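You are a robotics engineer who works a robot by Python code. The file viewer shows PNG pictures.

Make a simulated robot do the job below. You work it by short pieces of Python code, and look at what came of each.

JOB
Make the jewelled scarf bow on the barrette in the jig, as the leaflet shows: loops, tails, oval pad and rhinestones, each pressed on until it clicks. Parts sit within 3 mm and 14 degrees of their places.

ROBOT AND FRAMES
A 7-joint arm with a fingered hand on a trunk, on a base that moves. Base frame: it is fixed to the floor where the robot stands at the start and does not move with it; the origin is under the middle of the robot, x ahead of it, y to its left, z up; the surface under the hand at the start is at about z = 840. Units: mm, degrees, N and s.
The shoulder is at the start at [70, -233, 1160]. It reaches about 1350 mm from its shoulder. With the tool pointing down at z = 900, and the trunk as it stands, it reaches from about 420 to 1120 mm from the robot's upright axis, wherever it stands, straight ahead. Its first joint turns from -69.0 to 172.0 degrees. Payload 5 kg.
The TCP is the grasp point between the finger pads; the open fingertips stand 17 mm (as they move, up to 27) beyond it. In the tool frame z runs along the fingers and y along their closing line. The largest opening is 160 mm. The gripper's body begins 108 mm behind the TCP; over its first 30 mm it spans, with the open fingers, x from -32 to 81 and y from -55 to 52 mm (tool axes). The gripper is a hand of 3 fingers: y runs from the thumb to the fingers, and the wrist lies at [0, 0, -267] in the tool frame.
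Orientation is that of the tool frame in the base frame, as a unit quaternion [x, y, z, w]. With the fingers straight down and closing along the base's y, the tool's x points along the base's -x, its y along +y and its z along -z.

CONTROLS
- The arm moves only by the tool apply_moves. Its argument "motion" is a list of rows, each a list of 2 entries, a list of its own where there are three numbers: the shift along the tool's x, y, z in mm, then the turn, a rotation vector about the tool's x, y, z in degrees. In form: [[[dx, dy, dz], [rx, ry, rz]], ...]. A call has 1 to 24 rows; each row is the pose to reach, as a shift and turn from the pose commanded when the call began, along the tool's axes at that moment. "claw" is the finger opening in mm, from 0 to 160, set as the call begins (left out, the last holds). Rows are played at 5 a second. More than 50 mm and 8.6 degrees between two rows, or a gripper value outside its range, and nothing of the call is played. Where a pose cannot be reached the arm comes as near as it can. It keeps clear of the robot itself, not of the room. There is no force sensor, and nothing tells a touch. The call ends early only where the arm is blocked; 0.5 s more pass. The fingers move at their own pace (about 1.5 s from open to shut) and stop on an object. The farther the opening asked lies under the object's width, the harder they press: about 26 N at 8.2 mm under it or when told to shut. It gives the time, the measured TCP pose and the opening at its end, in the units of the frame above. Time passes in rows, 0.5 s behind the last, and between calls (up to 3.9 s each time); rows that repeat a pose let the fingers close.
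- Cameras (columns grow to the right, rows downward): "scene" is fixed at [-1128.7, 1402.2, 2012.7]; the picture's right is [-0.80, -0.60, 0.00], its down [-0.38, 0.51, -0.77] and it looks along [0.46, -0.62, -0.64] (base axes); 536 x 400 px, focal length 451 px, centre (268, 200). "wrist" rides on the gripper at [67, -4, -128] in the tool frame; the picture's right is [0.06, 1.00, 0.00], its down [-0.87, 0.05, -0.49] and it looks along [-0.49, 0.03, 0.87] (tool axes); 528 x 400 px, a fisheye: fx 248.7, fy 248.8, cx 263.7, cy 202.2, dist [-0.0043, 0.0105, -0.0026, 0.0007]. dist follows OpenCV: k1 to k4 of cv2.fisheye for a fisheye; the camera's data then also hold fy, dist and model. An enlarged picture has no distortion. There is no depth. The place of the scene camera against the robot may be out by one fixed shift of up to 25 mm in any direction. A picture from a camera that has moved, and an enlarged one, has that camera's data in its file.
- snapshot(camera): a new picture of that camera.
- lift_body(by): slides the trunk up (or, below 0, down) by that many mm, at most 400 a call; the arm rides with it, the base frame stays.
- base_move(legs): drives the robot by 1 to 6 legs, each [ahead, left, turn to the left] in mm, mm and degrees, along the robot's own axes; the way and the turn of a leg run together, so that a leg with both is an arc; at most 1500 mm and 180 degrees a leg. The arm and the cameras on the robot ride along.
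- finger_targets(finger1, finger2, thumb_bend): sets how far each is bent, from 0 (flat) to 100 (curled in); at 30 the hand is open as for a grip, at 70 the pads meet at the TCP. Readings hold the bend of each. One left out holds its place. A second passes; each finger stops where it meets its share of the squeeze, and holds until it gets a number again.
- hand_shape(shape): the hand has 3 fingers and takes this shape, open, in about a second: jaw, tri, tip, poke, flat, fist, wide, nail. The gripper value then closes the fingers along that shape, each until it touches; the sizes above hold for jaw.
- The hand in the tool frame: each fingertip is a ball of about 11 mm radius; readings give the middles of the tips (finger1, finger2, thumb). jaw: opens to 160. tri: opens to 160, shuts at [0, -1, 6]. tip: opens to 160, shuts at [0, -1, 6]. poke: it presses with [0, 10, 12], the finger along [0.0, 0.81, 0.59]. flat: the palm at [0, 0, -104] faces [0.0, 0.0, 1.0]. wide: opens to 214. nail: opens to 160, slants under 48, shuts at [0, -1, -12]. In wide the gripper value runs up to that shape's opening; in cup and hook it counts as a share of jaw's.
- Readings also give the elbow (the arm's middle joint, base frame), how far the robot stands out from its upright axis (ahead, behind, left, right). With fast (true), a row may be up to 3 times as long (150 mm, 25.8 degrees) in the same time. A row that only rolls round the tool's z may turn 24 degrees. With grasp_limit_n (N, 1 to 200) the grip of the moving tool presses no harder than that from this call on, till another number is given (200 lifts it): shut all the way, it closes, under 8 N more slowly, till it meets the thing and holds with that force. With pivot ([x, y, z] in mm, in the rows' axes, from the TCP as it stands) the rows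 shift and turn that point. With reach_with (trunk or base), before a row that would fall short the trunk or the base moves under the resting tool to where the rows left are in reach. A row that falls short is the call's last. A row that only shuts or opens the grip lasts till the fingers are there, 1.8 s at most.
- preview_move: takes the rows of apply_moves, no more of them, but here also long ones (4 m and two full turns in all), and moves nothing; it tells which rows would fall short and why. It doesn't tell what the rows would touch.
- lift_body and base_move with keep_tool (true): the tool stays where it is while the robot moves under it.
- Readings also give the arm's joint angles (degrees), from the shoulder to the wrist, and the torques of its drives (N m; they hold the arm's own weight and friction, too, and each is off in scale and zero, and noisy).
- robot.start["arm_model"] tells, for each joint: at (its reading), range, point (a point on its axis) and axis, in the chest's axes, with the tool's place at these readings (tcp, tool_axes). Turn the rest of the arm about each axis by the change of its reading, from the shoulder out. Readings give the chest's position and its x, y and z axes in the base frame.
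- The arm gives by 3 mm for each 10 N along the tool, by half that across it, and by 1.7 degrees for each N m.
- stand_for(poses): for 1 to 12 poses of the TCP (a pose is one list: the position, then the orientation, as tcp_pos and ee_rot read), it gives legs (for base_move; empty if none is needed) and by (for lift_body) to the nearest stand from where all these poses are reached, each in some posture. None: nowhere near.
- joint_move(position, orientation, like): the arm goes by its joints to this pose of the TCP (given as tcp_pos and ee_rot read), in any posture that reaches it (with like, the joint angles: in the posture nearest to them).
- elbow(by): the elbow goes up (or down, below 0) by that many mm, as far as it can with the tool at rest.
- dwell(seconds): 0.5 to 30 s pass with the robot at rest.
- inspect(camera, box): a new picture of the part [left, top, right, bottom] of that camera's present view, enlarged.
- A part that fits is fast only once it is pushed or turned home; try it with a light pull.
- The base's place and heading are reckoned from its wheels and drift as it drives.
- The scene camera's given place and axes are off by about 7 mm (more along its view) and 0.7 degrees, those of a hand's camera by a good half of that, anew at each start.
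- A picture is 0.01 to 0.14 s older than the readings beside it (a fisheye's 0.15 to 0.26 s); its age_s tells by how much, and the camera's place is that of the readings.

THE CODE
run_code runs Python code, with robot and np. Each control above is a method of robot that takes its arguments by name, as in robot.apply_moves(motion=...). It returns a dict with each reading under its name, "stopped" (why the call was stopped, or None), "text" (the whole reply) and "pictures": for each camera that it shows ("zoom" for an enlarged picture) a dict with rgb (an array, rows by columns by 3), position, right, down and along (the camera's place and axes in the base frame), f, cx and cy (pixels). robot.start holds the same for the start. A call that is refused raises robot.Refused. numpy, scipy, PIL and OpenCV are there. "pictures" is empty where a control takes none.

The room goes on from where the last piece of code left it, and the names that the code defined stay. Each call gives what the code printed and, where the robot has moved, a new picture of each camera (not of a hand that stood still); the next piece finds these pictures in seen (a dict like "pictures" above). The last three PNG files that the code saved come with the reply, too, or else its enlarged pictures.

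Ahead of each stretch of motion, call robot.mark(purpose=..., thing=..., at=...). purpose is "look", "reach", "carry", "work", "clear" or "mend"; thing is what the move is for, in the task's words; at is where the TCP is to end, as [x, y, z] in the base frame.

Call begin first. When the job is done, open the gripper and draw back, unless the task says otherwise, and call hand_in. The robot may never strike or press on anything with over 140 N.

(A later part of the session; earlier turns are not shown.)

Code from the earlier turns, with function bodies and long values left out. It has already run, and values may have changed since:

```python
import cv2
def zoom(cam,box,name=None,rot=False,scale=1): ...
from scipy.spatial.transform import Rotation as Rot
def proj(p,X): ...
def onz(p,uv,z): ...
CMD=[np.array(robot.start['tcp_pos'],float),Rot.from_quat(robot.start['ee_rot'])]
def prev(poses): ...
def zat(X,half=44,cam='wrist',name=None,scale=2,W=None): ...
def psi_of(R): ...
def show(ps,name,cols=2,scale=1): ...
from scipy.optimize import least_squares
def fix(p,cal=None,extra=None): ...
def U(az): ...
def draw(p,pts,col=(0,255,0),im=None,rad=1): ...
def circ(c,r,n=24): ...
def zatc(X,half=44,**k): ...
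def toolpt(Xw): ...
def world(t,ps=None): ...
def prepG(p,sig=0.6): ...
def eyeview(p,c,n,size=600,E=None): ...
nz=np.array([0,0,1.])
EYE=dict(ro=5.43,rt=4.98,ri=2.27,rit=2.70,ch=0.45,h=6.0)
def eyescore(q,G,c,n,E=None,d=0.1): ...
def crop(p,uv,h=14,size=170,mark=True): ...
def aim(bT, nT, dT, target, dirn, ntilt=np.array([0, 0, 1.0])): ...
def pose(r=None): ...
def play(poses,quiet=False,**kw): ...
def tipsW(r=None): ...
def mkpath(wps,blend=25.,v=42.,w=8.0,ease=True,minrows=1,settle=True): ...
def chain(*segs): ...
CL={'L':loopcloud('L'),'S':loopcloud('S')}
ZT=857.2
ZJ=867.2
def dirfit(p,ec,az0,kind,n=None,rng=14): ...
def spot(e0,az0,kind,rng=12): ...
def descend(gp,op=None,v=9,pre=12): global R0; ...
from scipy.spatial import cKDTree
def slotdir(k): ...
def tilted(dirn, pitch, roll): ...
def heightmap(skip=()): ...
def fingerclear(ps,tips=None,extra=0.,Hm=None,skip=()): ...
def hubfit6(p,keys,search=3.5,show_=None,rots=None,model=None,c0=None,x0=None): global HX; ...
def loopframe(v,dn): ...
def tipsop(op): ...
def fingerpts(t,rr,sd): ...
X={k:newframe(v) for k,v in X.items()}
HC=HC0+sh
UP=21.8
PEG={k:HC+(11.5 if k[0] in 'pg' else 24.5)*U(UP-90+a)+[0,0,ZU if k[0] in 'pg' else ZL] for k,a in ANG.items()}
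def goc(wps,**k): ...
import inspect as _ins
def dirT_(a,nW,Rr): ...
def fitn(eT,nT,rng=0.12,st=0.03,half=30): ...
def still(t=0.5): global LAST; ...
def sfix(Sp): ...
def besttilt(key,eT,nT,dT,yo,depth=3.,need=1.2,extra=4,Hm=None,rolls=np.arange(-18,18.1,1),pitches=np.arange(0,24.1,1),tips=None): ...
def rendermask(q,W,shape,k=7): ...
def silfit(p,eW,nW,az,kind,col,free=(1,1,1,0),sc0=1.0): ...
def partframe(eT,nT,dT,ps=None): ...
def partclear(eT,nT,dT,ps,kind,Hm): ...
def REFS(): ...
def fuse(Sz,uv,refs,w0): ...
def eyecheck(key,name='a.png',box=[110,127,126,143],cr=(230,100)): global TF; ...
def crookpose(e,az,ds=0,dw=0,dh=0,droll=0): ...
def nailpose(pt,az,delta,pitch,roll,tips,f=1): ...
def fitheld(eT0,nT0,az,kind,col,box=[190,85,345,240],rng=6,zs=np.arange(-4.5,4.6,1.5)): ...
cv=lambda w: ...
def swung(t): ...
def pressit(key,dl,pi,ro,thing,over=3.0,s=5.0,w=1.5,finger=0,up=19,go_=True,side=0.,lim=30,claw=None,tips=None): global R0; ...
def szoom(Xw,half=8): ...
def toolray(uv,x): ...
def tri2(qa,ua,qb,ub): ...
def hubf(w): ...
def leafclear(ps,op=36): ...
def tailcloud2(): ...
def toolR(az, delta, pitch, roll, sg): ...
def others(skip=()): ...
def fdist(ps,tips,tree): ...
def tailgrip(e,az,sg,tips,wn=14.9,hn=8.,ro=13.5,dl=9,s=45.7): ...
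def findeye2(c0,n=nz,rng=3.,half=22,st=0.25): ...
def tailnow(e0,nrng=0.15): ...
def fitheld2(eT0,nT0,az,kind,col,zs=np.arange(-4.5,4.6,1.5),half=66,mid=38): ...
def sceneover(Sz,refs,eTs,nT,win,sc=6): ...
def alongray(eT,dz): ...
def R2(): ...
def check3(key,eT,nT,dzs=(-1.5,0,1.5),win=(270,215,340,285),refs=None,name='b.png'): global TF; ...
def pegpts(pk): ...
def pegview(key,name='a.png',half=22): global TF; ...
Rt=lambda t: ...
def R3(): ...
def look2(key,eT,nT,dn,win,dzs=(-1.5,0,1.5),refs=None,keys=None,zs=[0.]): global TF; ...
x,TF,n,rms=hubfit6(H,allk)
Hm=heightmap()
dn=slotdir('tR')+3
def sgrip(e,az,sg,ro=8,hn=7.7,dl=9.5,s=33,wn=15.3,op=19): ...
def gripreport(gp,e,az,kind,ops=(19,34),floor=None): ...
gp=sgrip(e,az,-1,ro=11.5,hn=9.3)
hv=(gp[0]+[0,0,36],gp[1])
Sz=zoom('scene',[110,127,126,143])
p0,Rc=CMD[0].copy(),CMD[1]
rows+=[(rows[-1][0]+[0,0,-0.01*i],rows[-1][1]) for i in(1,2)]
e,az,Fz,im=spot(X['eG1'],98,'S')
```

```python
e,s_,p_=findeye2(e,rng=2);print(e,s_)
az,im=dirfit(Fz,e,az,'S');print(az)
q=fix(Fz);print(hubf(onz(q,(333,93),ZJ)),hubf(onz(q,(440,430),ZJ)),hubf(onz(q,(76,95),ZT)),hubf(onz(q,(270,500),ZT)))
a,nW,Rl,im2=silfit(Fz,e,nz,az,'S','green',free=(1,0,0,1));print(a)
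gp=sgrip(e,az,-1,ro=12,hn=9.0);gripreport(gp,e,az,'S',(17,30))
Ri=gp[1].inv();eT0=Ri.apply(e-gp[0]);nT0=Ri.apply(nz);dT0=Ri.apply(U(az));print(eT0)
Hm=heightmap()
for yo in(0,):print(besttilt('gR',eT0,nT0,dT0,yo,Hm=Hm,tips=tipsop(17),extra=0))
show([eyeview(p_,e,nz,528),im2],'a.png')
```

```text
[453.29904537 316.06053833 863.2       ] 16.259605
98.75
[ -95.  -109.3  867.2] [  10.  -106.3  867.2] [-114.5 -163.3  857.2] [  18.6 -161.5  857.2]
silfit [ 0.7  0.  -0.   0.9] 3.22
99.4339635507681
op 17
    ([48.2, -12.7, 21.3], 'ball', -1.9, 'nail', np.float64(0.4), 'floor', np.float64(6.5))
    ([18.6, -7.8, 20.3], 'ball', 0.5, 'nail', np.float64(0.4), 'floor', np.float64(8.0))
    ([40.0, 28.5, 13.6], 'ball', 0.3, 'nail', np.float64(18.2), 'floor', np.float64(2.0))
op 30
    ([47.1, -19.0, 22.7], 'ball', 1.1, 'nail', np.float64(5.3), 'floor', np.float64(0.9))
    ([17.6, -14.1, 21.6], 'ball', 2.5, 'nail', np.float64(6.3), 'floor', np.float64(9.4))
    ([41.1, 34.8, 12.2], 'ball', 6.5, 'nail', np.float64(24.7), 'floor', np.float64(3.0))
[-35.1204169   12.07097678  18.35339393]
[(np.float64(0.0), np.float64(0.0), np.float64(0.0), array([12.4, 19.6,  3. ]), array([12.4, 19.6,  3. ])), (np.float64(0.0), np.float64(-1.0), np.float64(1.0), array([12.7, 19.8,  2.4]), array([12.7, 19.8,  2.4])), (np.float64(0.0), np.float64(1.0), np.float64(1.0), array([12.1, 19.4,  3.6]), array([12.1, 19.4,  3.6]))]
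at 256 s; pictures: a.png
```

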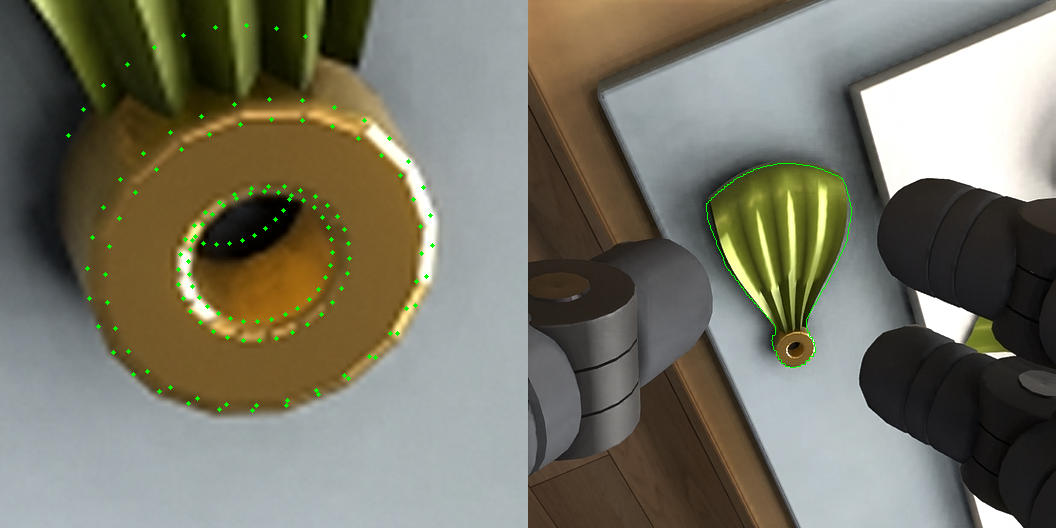

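```python
az=99.1
gp=sgrip(e,az,-1,ro=12,hn=9.3)
descend(gp);still()
e1,s1,p_=findeye2(e,rng=3);print(e1,s1)
print([loopframe(t-e1+[0,0,6],az).round(1).tolist() for t in tipsW()])
show([zoom('wrist',[190,110,370,290]),szoom(gp[0]-[0,0,10],10)],'a.png')
```

```text
t 257.5 tcp [438.4 350.9 879.4] psi 89.9 err [-0.5  2.2  0.2] rot err [ 0.1   0.21 -0.18] w 30.0 stop None
  tips [[15.9, 25.4, 6.3], [-15.1, 24.7, 7.6], [-0.2, -27.1, 3.7]] bend [63.0, 63.0, 62.0]
  q [131.4, -5.8, -117.7, 122.5, -51.3, 11.0, -124.1] tq [38.86, 11.53, 11.33, -6.1, -0.64, -0.25, 0.13]
  force [ 0.7  0.5 -5.6] pose [437.8 349.8 879.4] aim [437.8 350.7 880.2]
[452.67404537 315.68553833 863.2       ] 16.205719
[[47.5, -19.1, 22.1], [17.0, -13.6, 19.4], [40.3, 34.7, 13.2]]
at 258 s; pictures: scene, wrist, a.png
```

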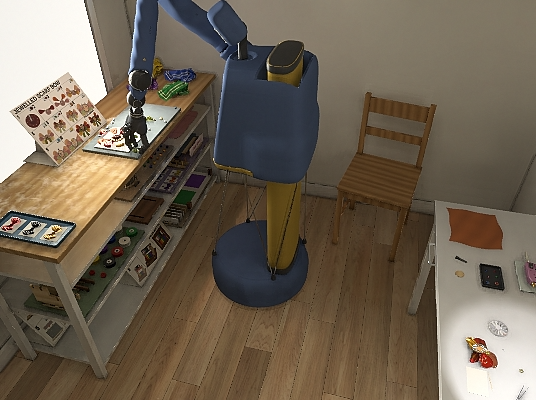

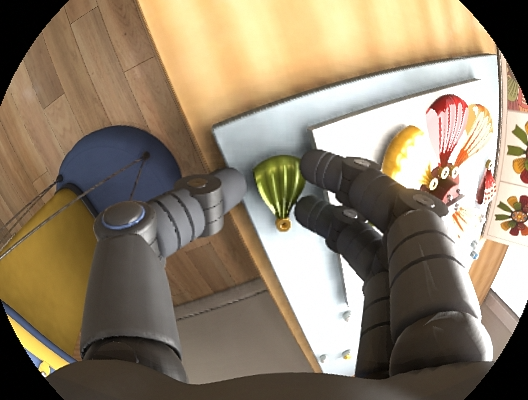

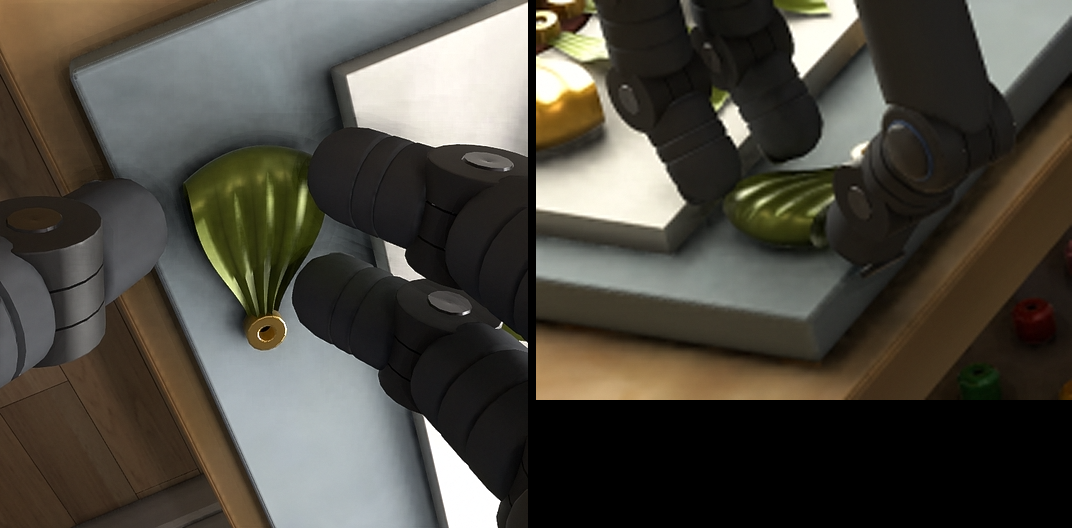

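```python
r=play([(CMD[0]+[0,0,-0.002*i],CMD[1]) for i in range(1,5)],claw=0,grasp_limit_n=4)
e2,s1,p_=findeye2(e1,rng=4);ETRAY=toolpt(e2);print(e2,s1,ETRAY)
print([loopframe(t-e2+[0,0,6],az).round(1).tolist() for t in tipsW()])
show([zoom('wrist',[190,110,370,290]),szoom(gp[0]-[0,0,10],10)],'a.png')
```

```text
t 260.2 tcp [438.  349.6 880.3] psi 89.9 err [-0.9  0.9  1.2] rot err [ 0.1   0.21 -0.18] w 16.7 stop None
  tips [[14.4, 15.4, 5.6], [-15.0, 11.7, 7.1], [0.0, -25.2, 4.9]] bend [67.0, 69.0, 63.0]
  q [131.5, -5.7, -117.7, 122.5, -51.3, 11.0, -124.2] tq [35.59, 10.09, 10.37, -6.69, -0.57, -0.52, 0.17]
[449.79904537 313.81053833 863.2       ] 9.191841 [-37.39136273   9.10536357  17.55088151]
[[49.9, -11.8, 21.2], [21.6, -3.9, 17.7], [42.4, 29.8, 12.9]]
at 260 s; pictures: scene, wrist, a.png
```

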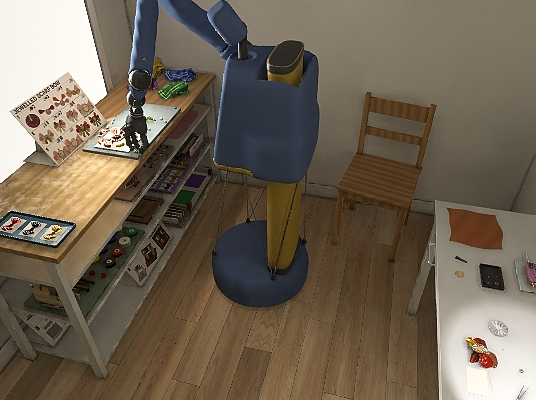

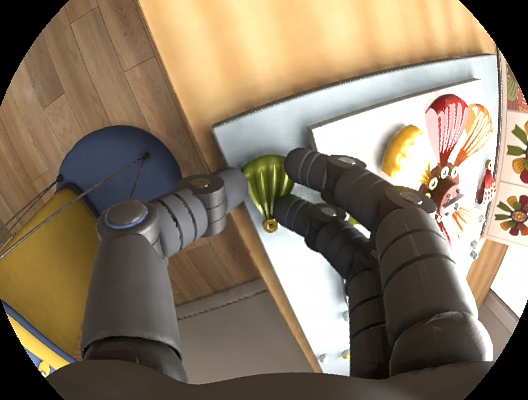

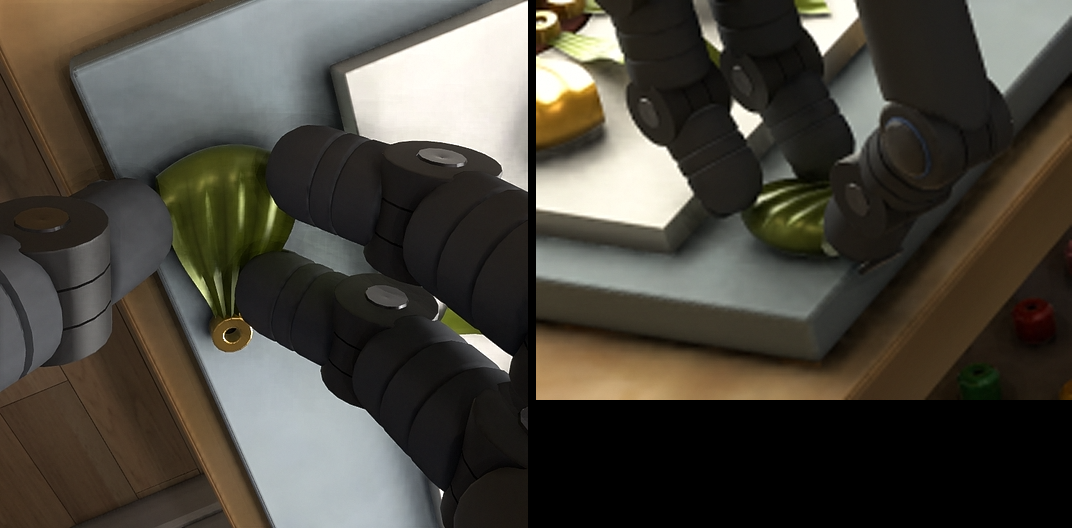

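```python
e2,s1,p_=findeye2(e2+3*U(az+90),rng=5);print(e2,s1)
eT,nT,dT=fitheld2(toolpt(e2),pose()[1].inv().apply(nz),az-3,'S','green',zs=[-1.5,0,1.5],half=50,mid=24)
```

```text
[443.02430395 316.33606413 863.2       ] 15.410287
[(np.float64(15.1), np.float64(15.13)), (np.float64(16.3), np.float64(15.24)), (np.float64(17.5), np.float64(15.1))]
silfit [-1.5 -3.4 -0.   0. ] 3.55
n by outline [ 0.073  0.183 -0.98 ]
eT [-34.75   2.46  16.35] nT [ 0.13   0.176 -0.976] dT [ 0.988 -0.105  0.113] az 94.6 16.0
tips in the part frame [[46.0, -14.7, 25.2], [17.5, -8.9, 19.2], [35.9, 26.3, 16.8]]
at 260 s; pictures: a.png
```

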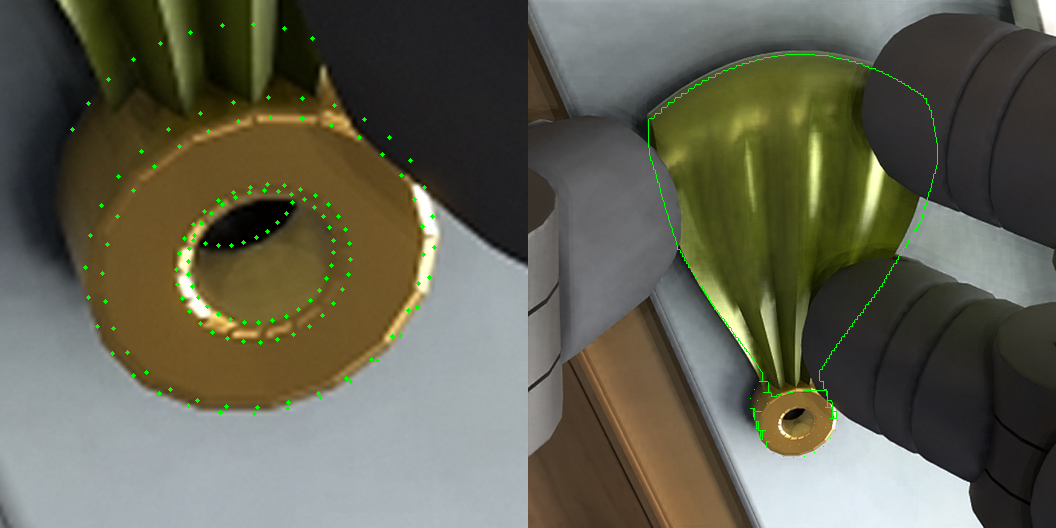

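```python
eTg=alongray(eT,1.2);p0,Rc=CMD[0].copy(),CMD[1]
dn=slotdir('gR');hv=aim(eTg-6*nT0,nT0,dT,PEG['gR']+[0,0,16],dn,tilted(dn,6,0));print(np.round(hv[0],1),psi_of(hv[1]))
robot.mark(purpose='carry',thing='small green loop',at=[float(v) for v in hv[0]-[0,0,19]])
Rz=lambda a:Rot.from_euler('z',a,degrees=True)
play([(p0+[0,0,2.5],Rc),(p0+[0,0,8],Rc),(p0+[0,0,18],Rz(-2)*Rc),(p0+[1,-1,32],Rz(-9)*Rc),(p0+[5,-3,46],Rz(-17)*Rc),(p0+[10,-5,56],Rz(-24)*Rc),(p0+[12,-6,58],Rz(-27)*Rc)])
eT,nT,dT=fitheld2(eTg,nT0,az-4.5-27,'S','green',zs=[-3,-1.5,0,1.5,3],half=50,mid=24)
```

```text
[603.1 292.4 931.3] -92.46489683945865
t 262.1 tcp [450.6 346.6 938.6] psi 62.6 err [-0.3  3.9  1.5] rot err [ 0.08 -0.08  0.1 ] w 16.0 stop None
  tips [[14.4, 15.4, 5.6], [-15.0, 11.7, 7.1], [0.0, -25.2, 4.9]] bend [67.0, 69.0, 63.0]
  q [134.0, -4.5, -114.3, 118.5, -57.6, 22.0, -102.0] tq [34.77, 11.38, 9.59, -8.16, -0.85, -0.15, 0.01]
[(np.float64(15.1), np.float64(15.2)), (np.float64(16.3), np.float64(15.38)), (np.float64(17.5), np.float64(15.36)), (np.float64(18.7), np.float64(15.18)), (np.float64(19.9), np.float64(14.98))]
silfit [-0.5 -1.7 -0.   0. ] 2.73
n by outline [ 0.123  0.15  -0.981]
eT [-35.08   2.25  16.33] nT [ 0.152  0.146 -0.978] dT [ 0.985 -0.105  0.137] az 67.1 16.4
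tips in the part frame [[45.9, -15.3, 25.9], [17.5, -9.5, 19.5], [35.9, 25.9, 18.5]]
at 262 s; pictures: scene, wrist, a.png
```

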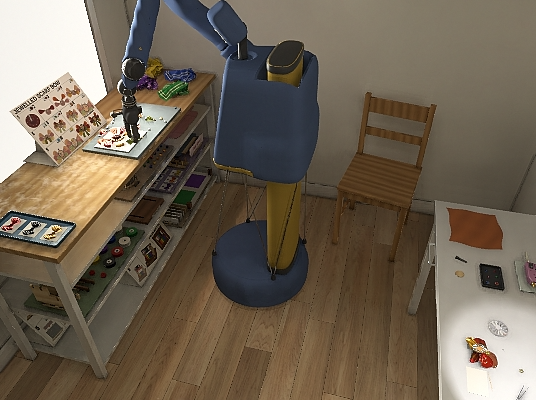

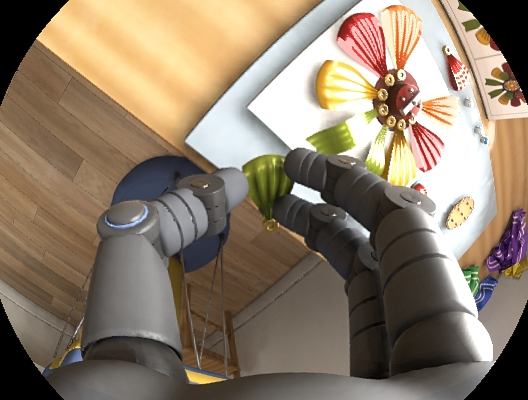

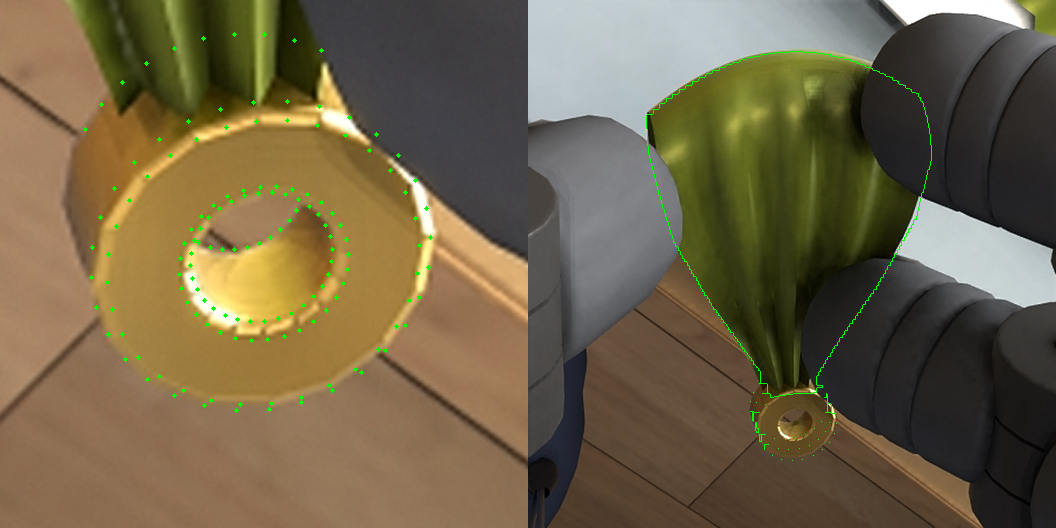

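```python
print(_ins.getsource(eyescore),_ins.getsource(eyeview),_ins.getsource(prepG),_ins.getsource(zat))
pE=zatc(world(eT),22);qE=fix(pE);u,v=proj(qE,world(eT))[0]
im=crop(pE,(u,v),100,1000,mark=False);print(u,v);show([im],'a.png',cols=1)
```

```text
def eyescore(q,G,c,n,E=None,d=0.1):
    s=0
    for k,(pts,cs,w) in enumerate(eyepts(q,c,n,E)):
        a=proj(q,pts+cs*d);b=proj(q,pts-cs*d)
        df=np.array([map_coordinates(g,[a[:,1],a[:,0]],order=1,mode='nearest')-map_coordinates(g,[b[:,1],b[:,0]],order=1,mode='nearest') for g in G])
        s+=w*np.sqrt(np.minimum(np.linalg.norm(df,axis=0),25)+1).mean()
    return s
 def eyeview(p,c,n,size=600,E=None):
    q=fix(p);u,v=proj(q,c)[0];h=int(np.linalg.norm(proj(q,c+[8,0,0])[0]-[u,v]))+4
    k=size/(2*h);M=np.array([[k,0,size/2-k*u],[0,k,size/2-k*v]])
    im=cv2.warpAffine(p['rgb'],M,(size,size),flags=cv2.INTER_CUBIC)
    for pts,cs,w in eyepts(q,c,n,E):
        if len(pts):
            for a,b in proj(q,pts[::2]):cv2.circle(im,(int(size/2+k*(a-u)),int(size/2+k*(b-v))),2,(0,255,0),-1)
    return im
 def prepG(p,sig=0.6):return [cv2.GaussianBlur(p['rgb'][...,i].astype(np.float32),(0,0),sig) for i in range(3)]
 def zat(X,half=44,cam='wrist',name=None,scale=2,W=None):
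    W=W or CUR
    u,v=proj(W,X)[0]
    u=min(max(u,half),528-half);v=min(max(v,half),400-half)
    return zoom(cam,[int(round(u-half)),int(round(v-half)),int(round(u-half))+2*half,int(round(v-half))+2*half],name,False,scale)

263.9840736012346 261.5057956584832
at 262 s; pictures: a.png
```

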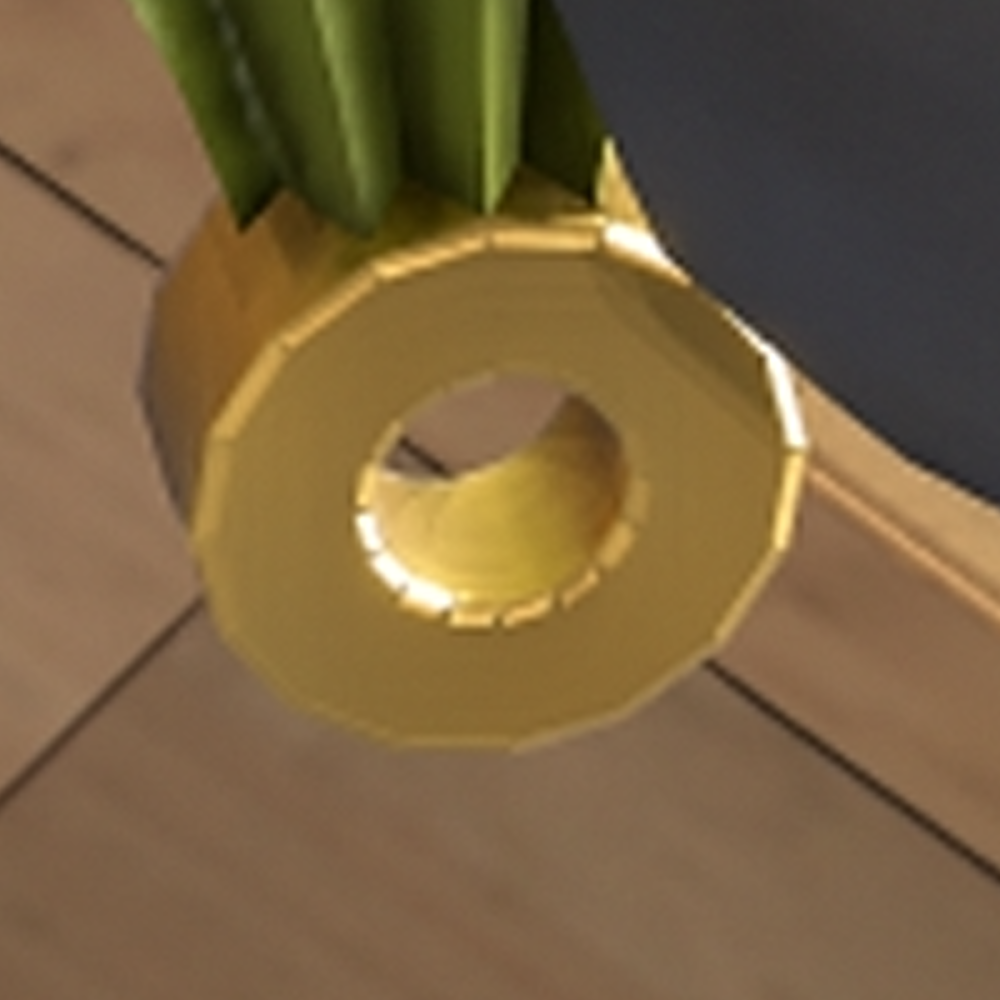

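```python
V=np.array([(493,248),(600,250),(690,290),(762,358),(790,445),(774,540),(710,635),(620,705),(515,742),(400,738),(300,700),(225,628),(205,545),(222,440),(287,350),(380,282)],float)
wv=np.array([1,1,.1,.7,1,1,1,.5,.7,.5,.3,.3,.5,1,1,1])
Vuv=np.array([u,v])+(V-500)/5;Buv=np.array([u,v])+(np.array([(138,390),(158,287)])-500)/5
p_,R_=pose()
def mdl(x,r,z,idx):
    n=np.array([x[3],x[4],-1]);n/=np.linalg.norm(n);Q=Rot.align_vectors([n],[[0,0,-1]])[0];a=x[5]+np.array(idx)*np.pi/8
    return p_+R_.apply(x[:3]+Q.apply(np.c_[r*np.cos(a),r*np.sin(a),0*a+z]))
for z0 in(16.3,17.5):
    f=lambda y:np.r_[((proj(qE,mdl(np.r_[y[:2],z0,y[2:5]],y[5],0,range(16)))-Vuv)*wv[:,None]).ravel(),(proj(qE,mdl(np.r_[y[:2],z0,y[2:5]],y[5]+.3,y[6],[12,13]))-Buv).ravel()*.5]
    s=min((least_squares(f,[-35,2,0.03,0.2,a0,5.2,5.5]) for a0 in(-0.3,0,0.3)),key=lambda s:s.cost);print(np.round(s.x,3),np.sqrt(2*s.cost/36))
```

```text
[-3.4936e+01  2.2590e+00  2.7000e-02  2.1300e-01 -1.0400e-01  5.2180e+00
  4.8750e+00] 0.450318458806698
[-3.5783e+01  2.3350e+00  2.7000e-02  2.1300e-01 -1.0400e-01  5.2620e+00
  4.9180e+00] 0.45003420163793983
at 262 s; pictures: none, as the robot has not moved
```

```python
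print(EYE);EYE['h']=5.2;HB=5.2
eT=np.array([-35.6,2.32,17.2]);nT=np.array([0.027,0.213,-1]);nT/=np.linalg.norm(nT)
Rr=pose()[1];Fz=zatc(world(eT)+24*U(67),50);a,nW,Rl,im=silfit(Fz,world(eT),Rr.apply(nT),67,'S','green',free=(1,0,0,1));dT=dirT_(a,Rr.apply(nT),Rr);print(a,dT)
dn=slotdir('gR');Hm=heightmap()
for pi in(0,3,6,9):
    tp=aim(eT-HB*nT,nT,dT,PEG['gR']-[0,0,3.3],dn,tilted(dn,pi,0));print(pi,fingerclear(tp,Hm=Hm),fingerclear(tp,Hm=Hm,extra=5),partclear(eT,nT,dT,tp,'S',Hm))
hv=aim(eT-HB*nT,nT,dT,PEG['gR']+[0,0,9]+1.5*U(dn),dn,tilted(dn,6,0))
p0,Rc=CMD[0].copy(),CMD[1];ps0=psi_of(Rc);dps=(psi_of(hv[1])-ps0)%360-360;print(dps)
Rb=Rz(-dps)*hv[1];Rt=lambda t:Rz(dps*t)*(Rc*Rot.from_rotvec((Rc.inv()*Rb).as_rotvec()*t))
w=[(p0*0.7+hv[0]*0.3+[0,0,14],Rt(0.3)),(p0*0.3+hv[0]*0.7+[0,0,26],Rt(0.68)),(hv[0]+[0,0,16],Rt(0.96)),hv]
rows=mkpath(w,w=8.0,blend=20);rows+=[(rows[-1][0]+[0,0,-0.01],rows[-1][1])]
print(len(rows),[partclear(eT,nT,dT,r,'S',Hm) for r in rows[6:]],[fingerclear(r,Hm=Hm).min() for r in rows[6:]]);print(prev(rows[:24])['text'])
```

```text
{'ro': 5.43, 'rt': 4.98, 'ri': 2.27, 'rit': 2.7, 'ch': 0.45, 'h': 6.0}
silfit [-0.2  0.  -0.   3.5] 2.79
66.77503407649215 [ 0.99710377 -0.07526947  0.0108894 ]
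0 [10.  15.8  1.3] [11.  16.7  0. ] 4.5
3 [13.  17.2  3.7] [13.9 18.1  2.4] 6.7
6 [16.1 18.5  6. ] [16.9 17.7  4.8] 9.1
9 [19.  18.4  8.4] [19.9 18.3  7.2] 11.1
-154.6437429423538
23 [np.float64(48.0), np.float64(45.4), np.float64(44.2), np.float64(44.4), np.float64(44.7), np.float64(44.9), np.float64(44.6), np.float64(44.7), np.float64(44.0), np.float64(43.1), np.float64(41.5), np.float64(39.0), np.float64(34.8), np.float64(25.5), np.float64(21.1), np.float64(20.8), np.float64(20.8)] [np.float64(55.1), np.float64(46.3), np.float64(44.2), np.float64(46.2), np.float64(49.8), np.float64(54.4), np.float64(52.8), np.float64(41.2), np.float64(36.8), np.float64(37.5), np.float64(45.3), np.float64(40.9), np.float64(33.6), np.float64(22.9), np.float64(18.1), np.float64(17.9), np.float64(17.9)]
every row is in reach
fingertips at the last pose, as now bent (base frame): [[586.0, 278.0, 922.0], [590.0, 307.0, 917.0], [627.0, 291.0, 913.0]]
at 262 s; pictures: scene, wrist, 1269_zoom.png
```

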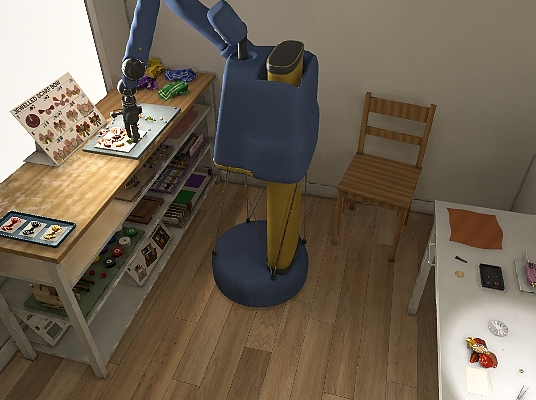

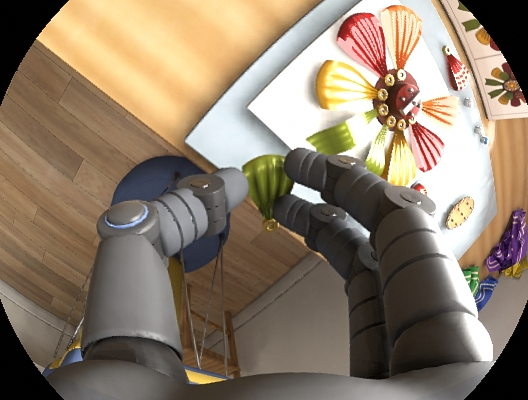

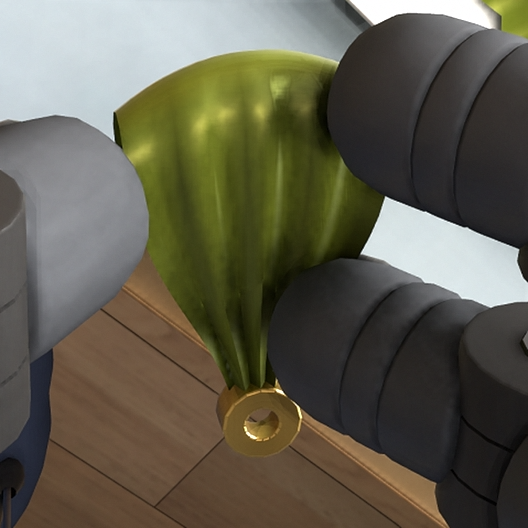

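```python
robot.mark(purpose='carry',thing='small green loop',at=[float(v) for v in hv[0]-[0,0,12]])
play(rows);still()
def R4():return [(TF(PEG['oL'])+[0,0,.5],(173,263.3)),(TF(PEG['dL'])+[0,0,.5],(209,279)),(TF(PEG['tL'])+[0,0,.5],(308,260)),(TF(PEG['c']),(237,176.3))]
def sceneover(Sz,refs,eTs,nT,win,sc=6):
    off=np.mean([np.array(u_)-proj(Sz,X_)[0] for X_,u_ in refs],0);print('res',[np.round(np.array(u_)-proj(Sz,X_)[0]-off,1).tolist() for X_,u_ in refs])
    nW=pose()[1].apply(nT);Q=Rot.align_vectors([nW],[nz])[0];ims=[]
    for e_ in eTs:
        w=world(e_);x0,y0,x1,y1=win;im=cv2.resize(Sz['rgb'][y0:y1,x0:x1],None,fx=sc,fy=sc,interpolation=cv2.INTER_CUBIC)
        for pts,col in ((w+Q.apply(circ([0,0,-0.2],5.3,32)),(0,255,0)),(w+Q.apply(circ([0,0,-HB+.2],5.3,32)),(0,255,0)),(np.array([X_ for X_,u_ in refs]+[TF(PEG[k]) for k in('gR','pR','gL','pL')]),(0,128,255))):
            for u,v in (proj(Sz,pts)+off-[x0,y0])*sc:cv2.circle(im,(int(u),int(v)),1 if col[1]==255 else 2,col,-1)
        ims.append(im)
    return ims
def look3(key,eT,nT,dn,keys,dzs=(-1.5,0,1.5),refs=R4,fitn_=True):
    global TF
    H=zatc(HC+[0,0,880],52);x,TF,n,rms=hubfit6(H,keys);Rr=pose()[1]
    c0,s,p=findeye2(world(eT),Rr.apply(nT),rng=2.5);e_,n_,sc,iv=fitn(toolpt(c0),nT,rng=0.06 if fitn_ else 0.,half=22)
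    print('hub',np.round(x,2),round(rms,2),'eT',np.round(e_,2),np.round(n_,3),round(sc,1))
    Sz=zoom('scene',[110,127,126,143]);r0=refs();uv=proj(Sz,world(e_))[0]+np.array(r0[0][1])-proj(Sz,r0[0][0])[0];win=(int(uv[0])-40,int(uv[1])-25,int(uv[0])+40,int(uv[1])+55)
    ims=sceneover(Sz,r0,[alongray(e_,z) for z in dzs],n_,win,sc=6)
    for z in dzs:print(z,loopframe(world(alongray(e_,z)-HB*n_)-TF(PEG[key]),dn))
    show(ims+[iv,draw(H,np.vstack([pegpts(TF(PEG[key]))]+[TF(PEG[k]) for k in keys])),Sz],'a.png',cols=3);return e_,n_
show([zatc(HC+[0,0,880],52),zoom('scene',[110,127,126,143])],'a.png')
```

```text
t 266.8 tcp [603.1 292.5 922.1] psi -91.6 err [-0.1  1.9 -0.8] rot err [ 0.11  0.15 -0.33] w 16.0 stop None
  tips [[14.4, 15.4, 5.6], [-15.0, 11.7, 7.1], [0.0, -25.2, 4.9]] bend [67.0, 69.0, 63.0]
  q [118.1, 11.7, -114.4, 100.1, -71.0, 37.1, 19.2] tq [46.93, 4.11, 14.98, -6.8, -0.51, 0.32, 0.22]
at 267 s; pictures: scene, wrist, a.png
```

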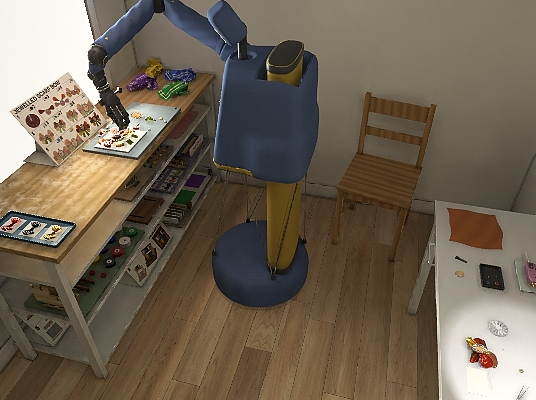

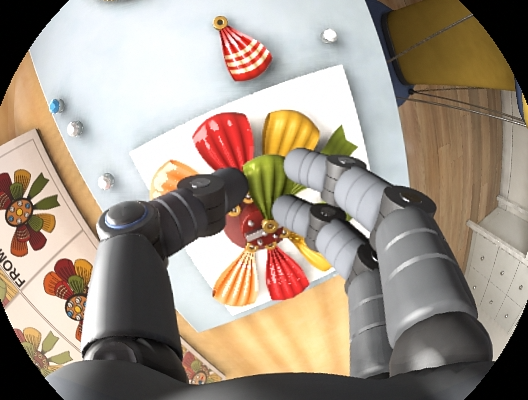

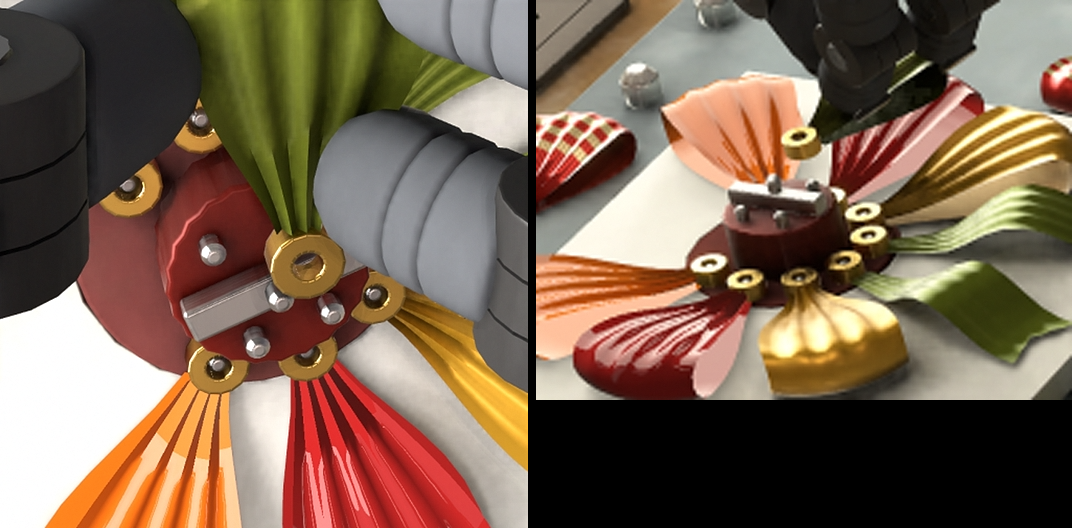

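```python
KG=['pR','pL','gL','c','oL','yL','dR','oR']
e_,n_=look3('gR',eT,nT,dn,KG,fitn_=False)
```

```text
hub [ 0.4   0.05  1.93  0.16 -0.02 -0.38] 0.4 eT [-35.85   2.27  17.16] [ 0.026  0.208 -0.978] 17.0
res [[-0.4, 1.0], [-0.1, 0.9], [0.4, -0.7], [0.1, -1.1]]
-1.5 [0.41 0.88 9.43]
0 [-0.47  0.55  7.85]
1.5 [-1.36  0.21  6.27]
at 267 s; pictures: a.png
```

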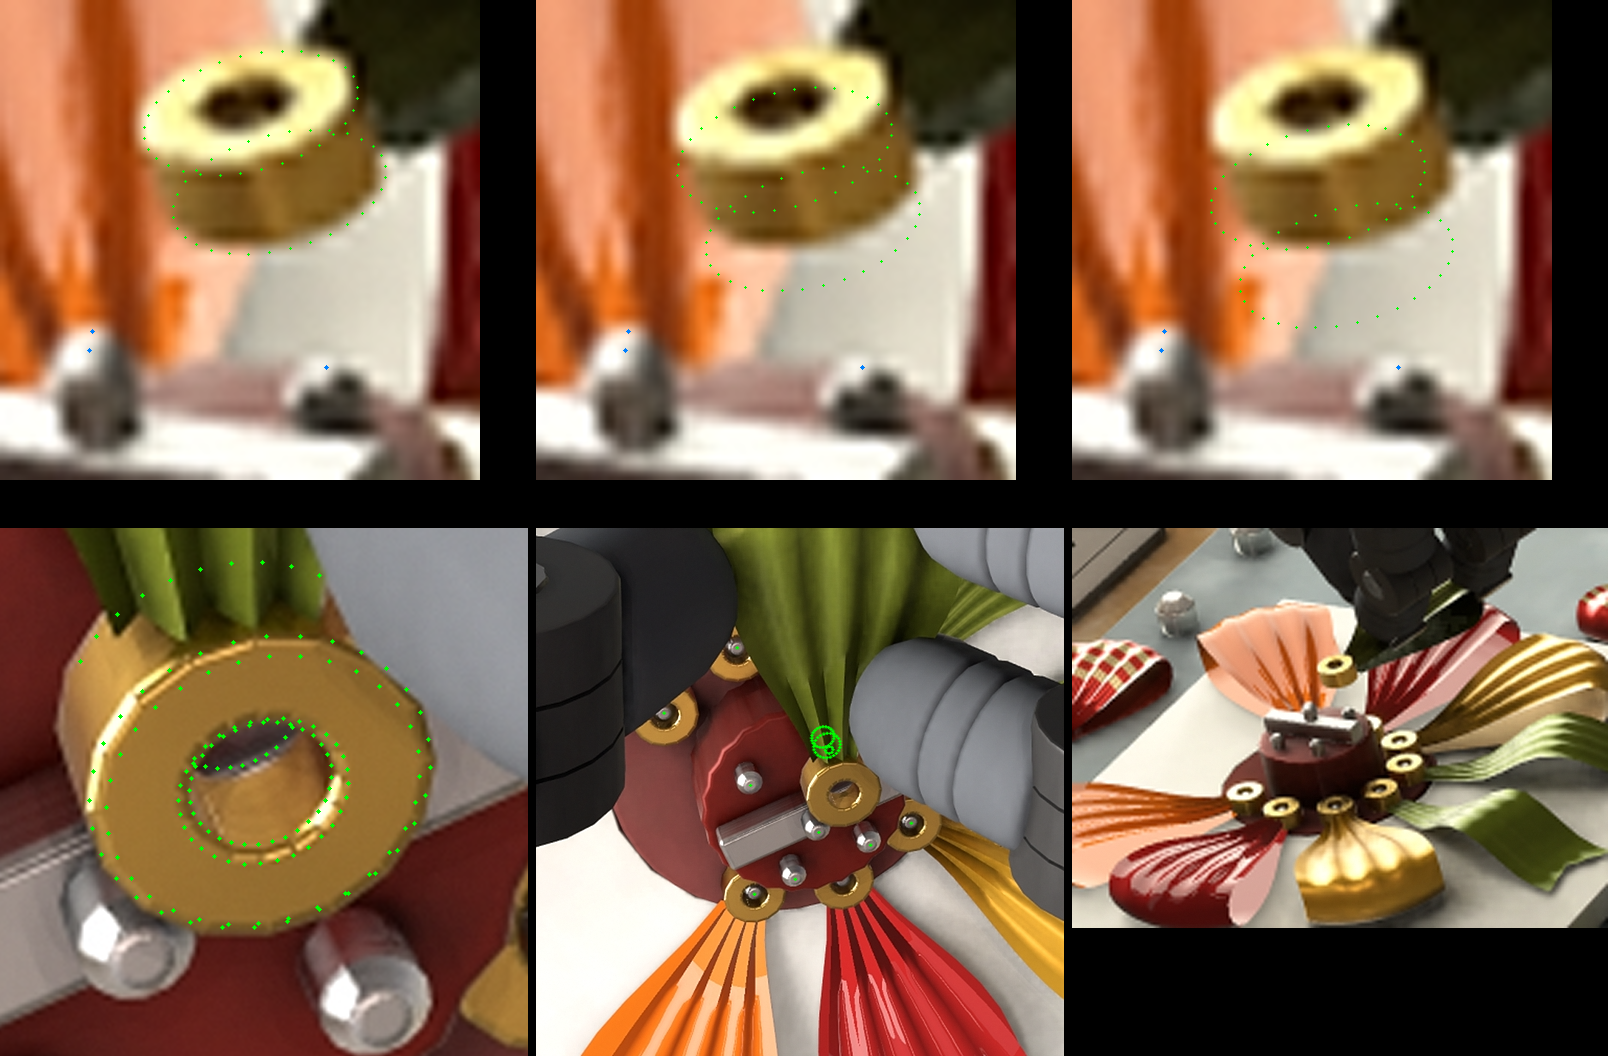

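```python
eT=alongray(e_,-1.9);dn=slotdir('gR')
tp=aim(eT-HB*nT,nT,dT,TF(PEG['gR'])+[0,0,2.0]+0.1*U(dn),dn,tilted(dn,5,0))
goc([tp],v=4,w=3);still()
e_,n_=look3('gR',eT,nT,dn,KG,fitn_=False,dzs=(-1,0,1))
```

```text
t 268.5 tcp [601.5 293.4 915.3] psi -93.0 err [-0.1  2.8  0.8] rot err [ 0.37 -0.06 -0.05] w 16.0 stop None
  tips [[14.4, 15.4, 5.6], [-15.0, 11.7, 7.1], [0.0, -25.2, 4.9]] bend [67.0, 69.0, 63.0]
  q [117.2, 12.7, -113.8, 101.2, -70.0, 35.3, 21.5] tq [47.42, 3.04, 15.31, -6.61, -0.32, 0.19, 0.01]
hub [-0.09 -1.17  1.46  0.28 -0.12 -0.06] 0.35 eT [-34.51   1.97  15.22] [ 0.026  0.208 -0.978] 16.7
res [[-0.3, 1.0], [-0.2, 0.9], [0.3, -0.7], [0.2, -1.2]]
-1 [ 0.37 -0.17  3.78]
0 [-0.24 -0.38  2.74]
1 [-0.85 -0.6   1.7 ]
at 269 s; pictures: scene, wrist, a.png
```

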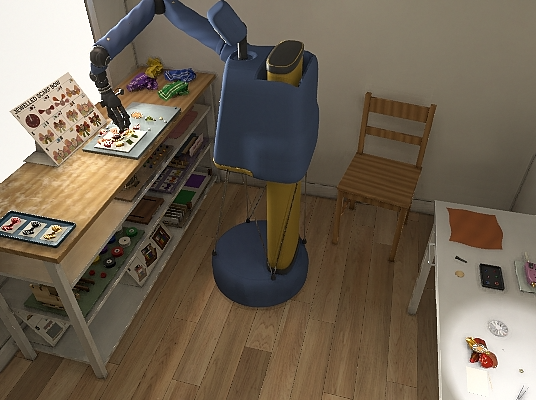

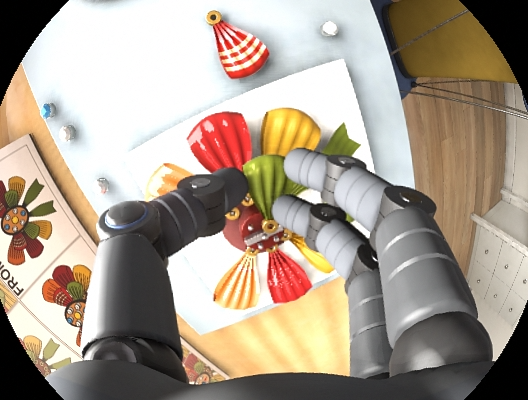

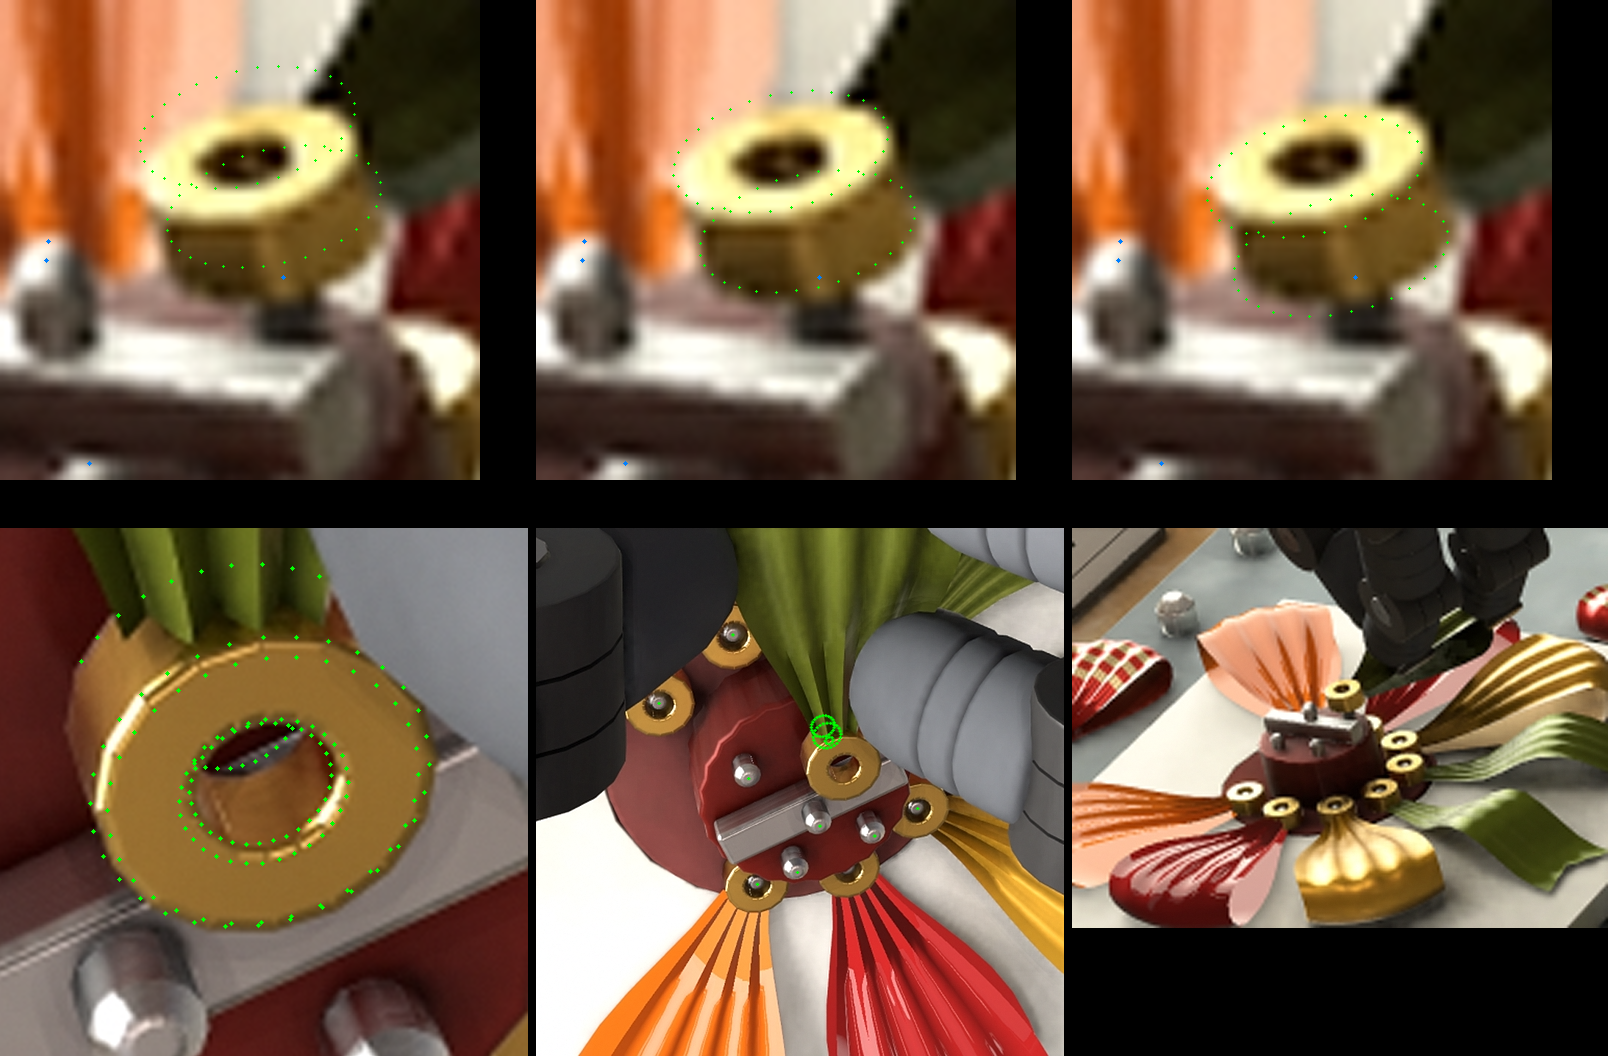

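```python
eT=alongray(e_,0.2)
dv=0.5*U(dn)+0.5*U(dn+90)+[0,0,-5.7];p0,Rc=CMD[0].copy(),CMD[1]
play([(p0+np.r_[dv[:2]*a,dv[2]*b],Rc) for a,b in((0.8,0.1),(1,0.3),(1,0.55),(1,0.8),(1,1),(1,1.001),(1,1.002),(1,1.003))])
e_,n_=look3('gR',eT,nT,dn,KG,fitn_=False,dzs=(-2,-1,0))
```

```text
t 270.7 tcp [601.8 291.1 908.8] psi -93.0 err [-0.3  1.   0. ] rot err [ 0.29 -0.14 -0.07] w 16.0 stop None
  tips [[14.4, 15.4, 5.6], [-15.2, 11.8, 5.9], [0.0, -25.2, 4.9]] bend [67.0, 69.0, 63.0]
  q [116.8, 12.9, -113.9, 101.4, -69.8, 34.8, 21.6] tq [47.54, 2.97, 15.87, -6.49, -0.57, 0.48, 0.13]
hub [ 0.39 -0.42  1.36  0.36 -0.16 -0.13] 0.36 eT [-35.41   2.06  15.36] [ 0.026  0.208 -0.978] 17.0
res [[-0.3, 1.1], [-0.1, 0.9], [0.3, -0.8], [0.1, -1.2]]
-2 [ 1.32  0.37 -1.42]
-1 [ 0.7   0.15 -2.46]
0 [ 0.08 -0.06 -3.5 ]
at 271 s; pictures: scene, wrist, a.png
```

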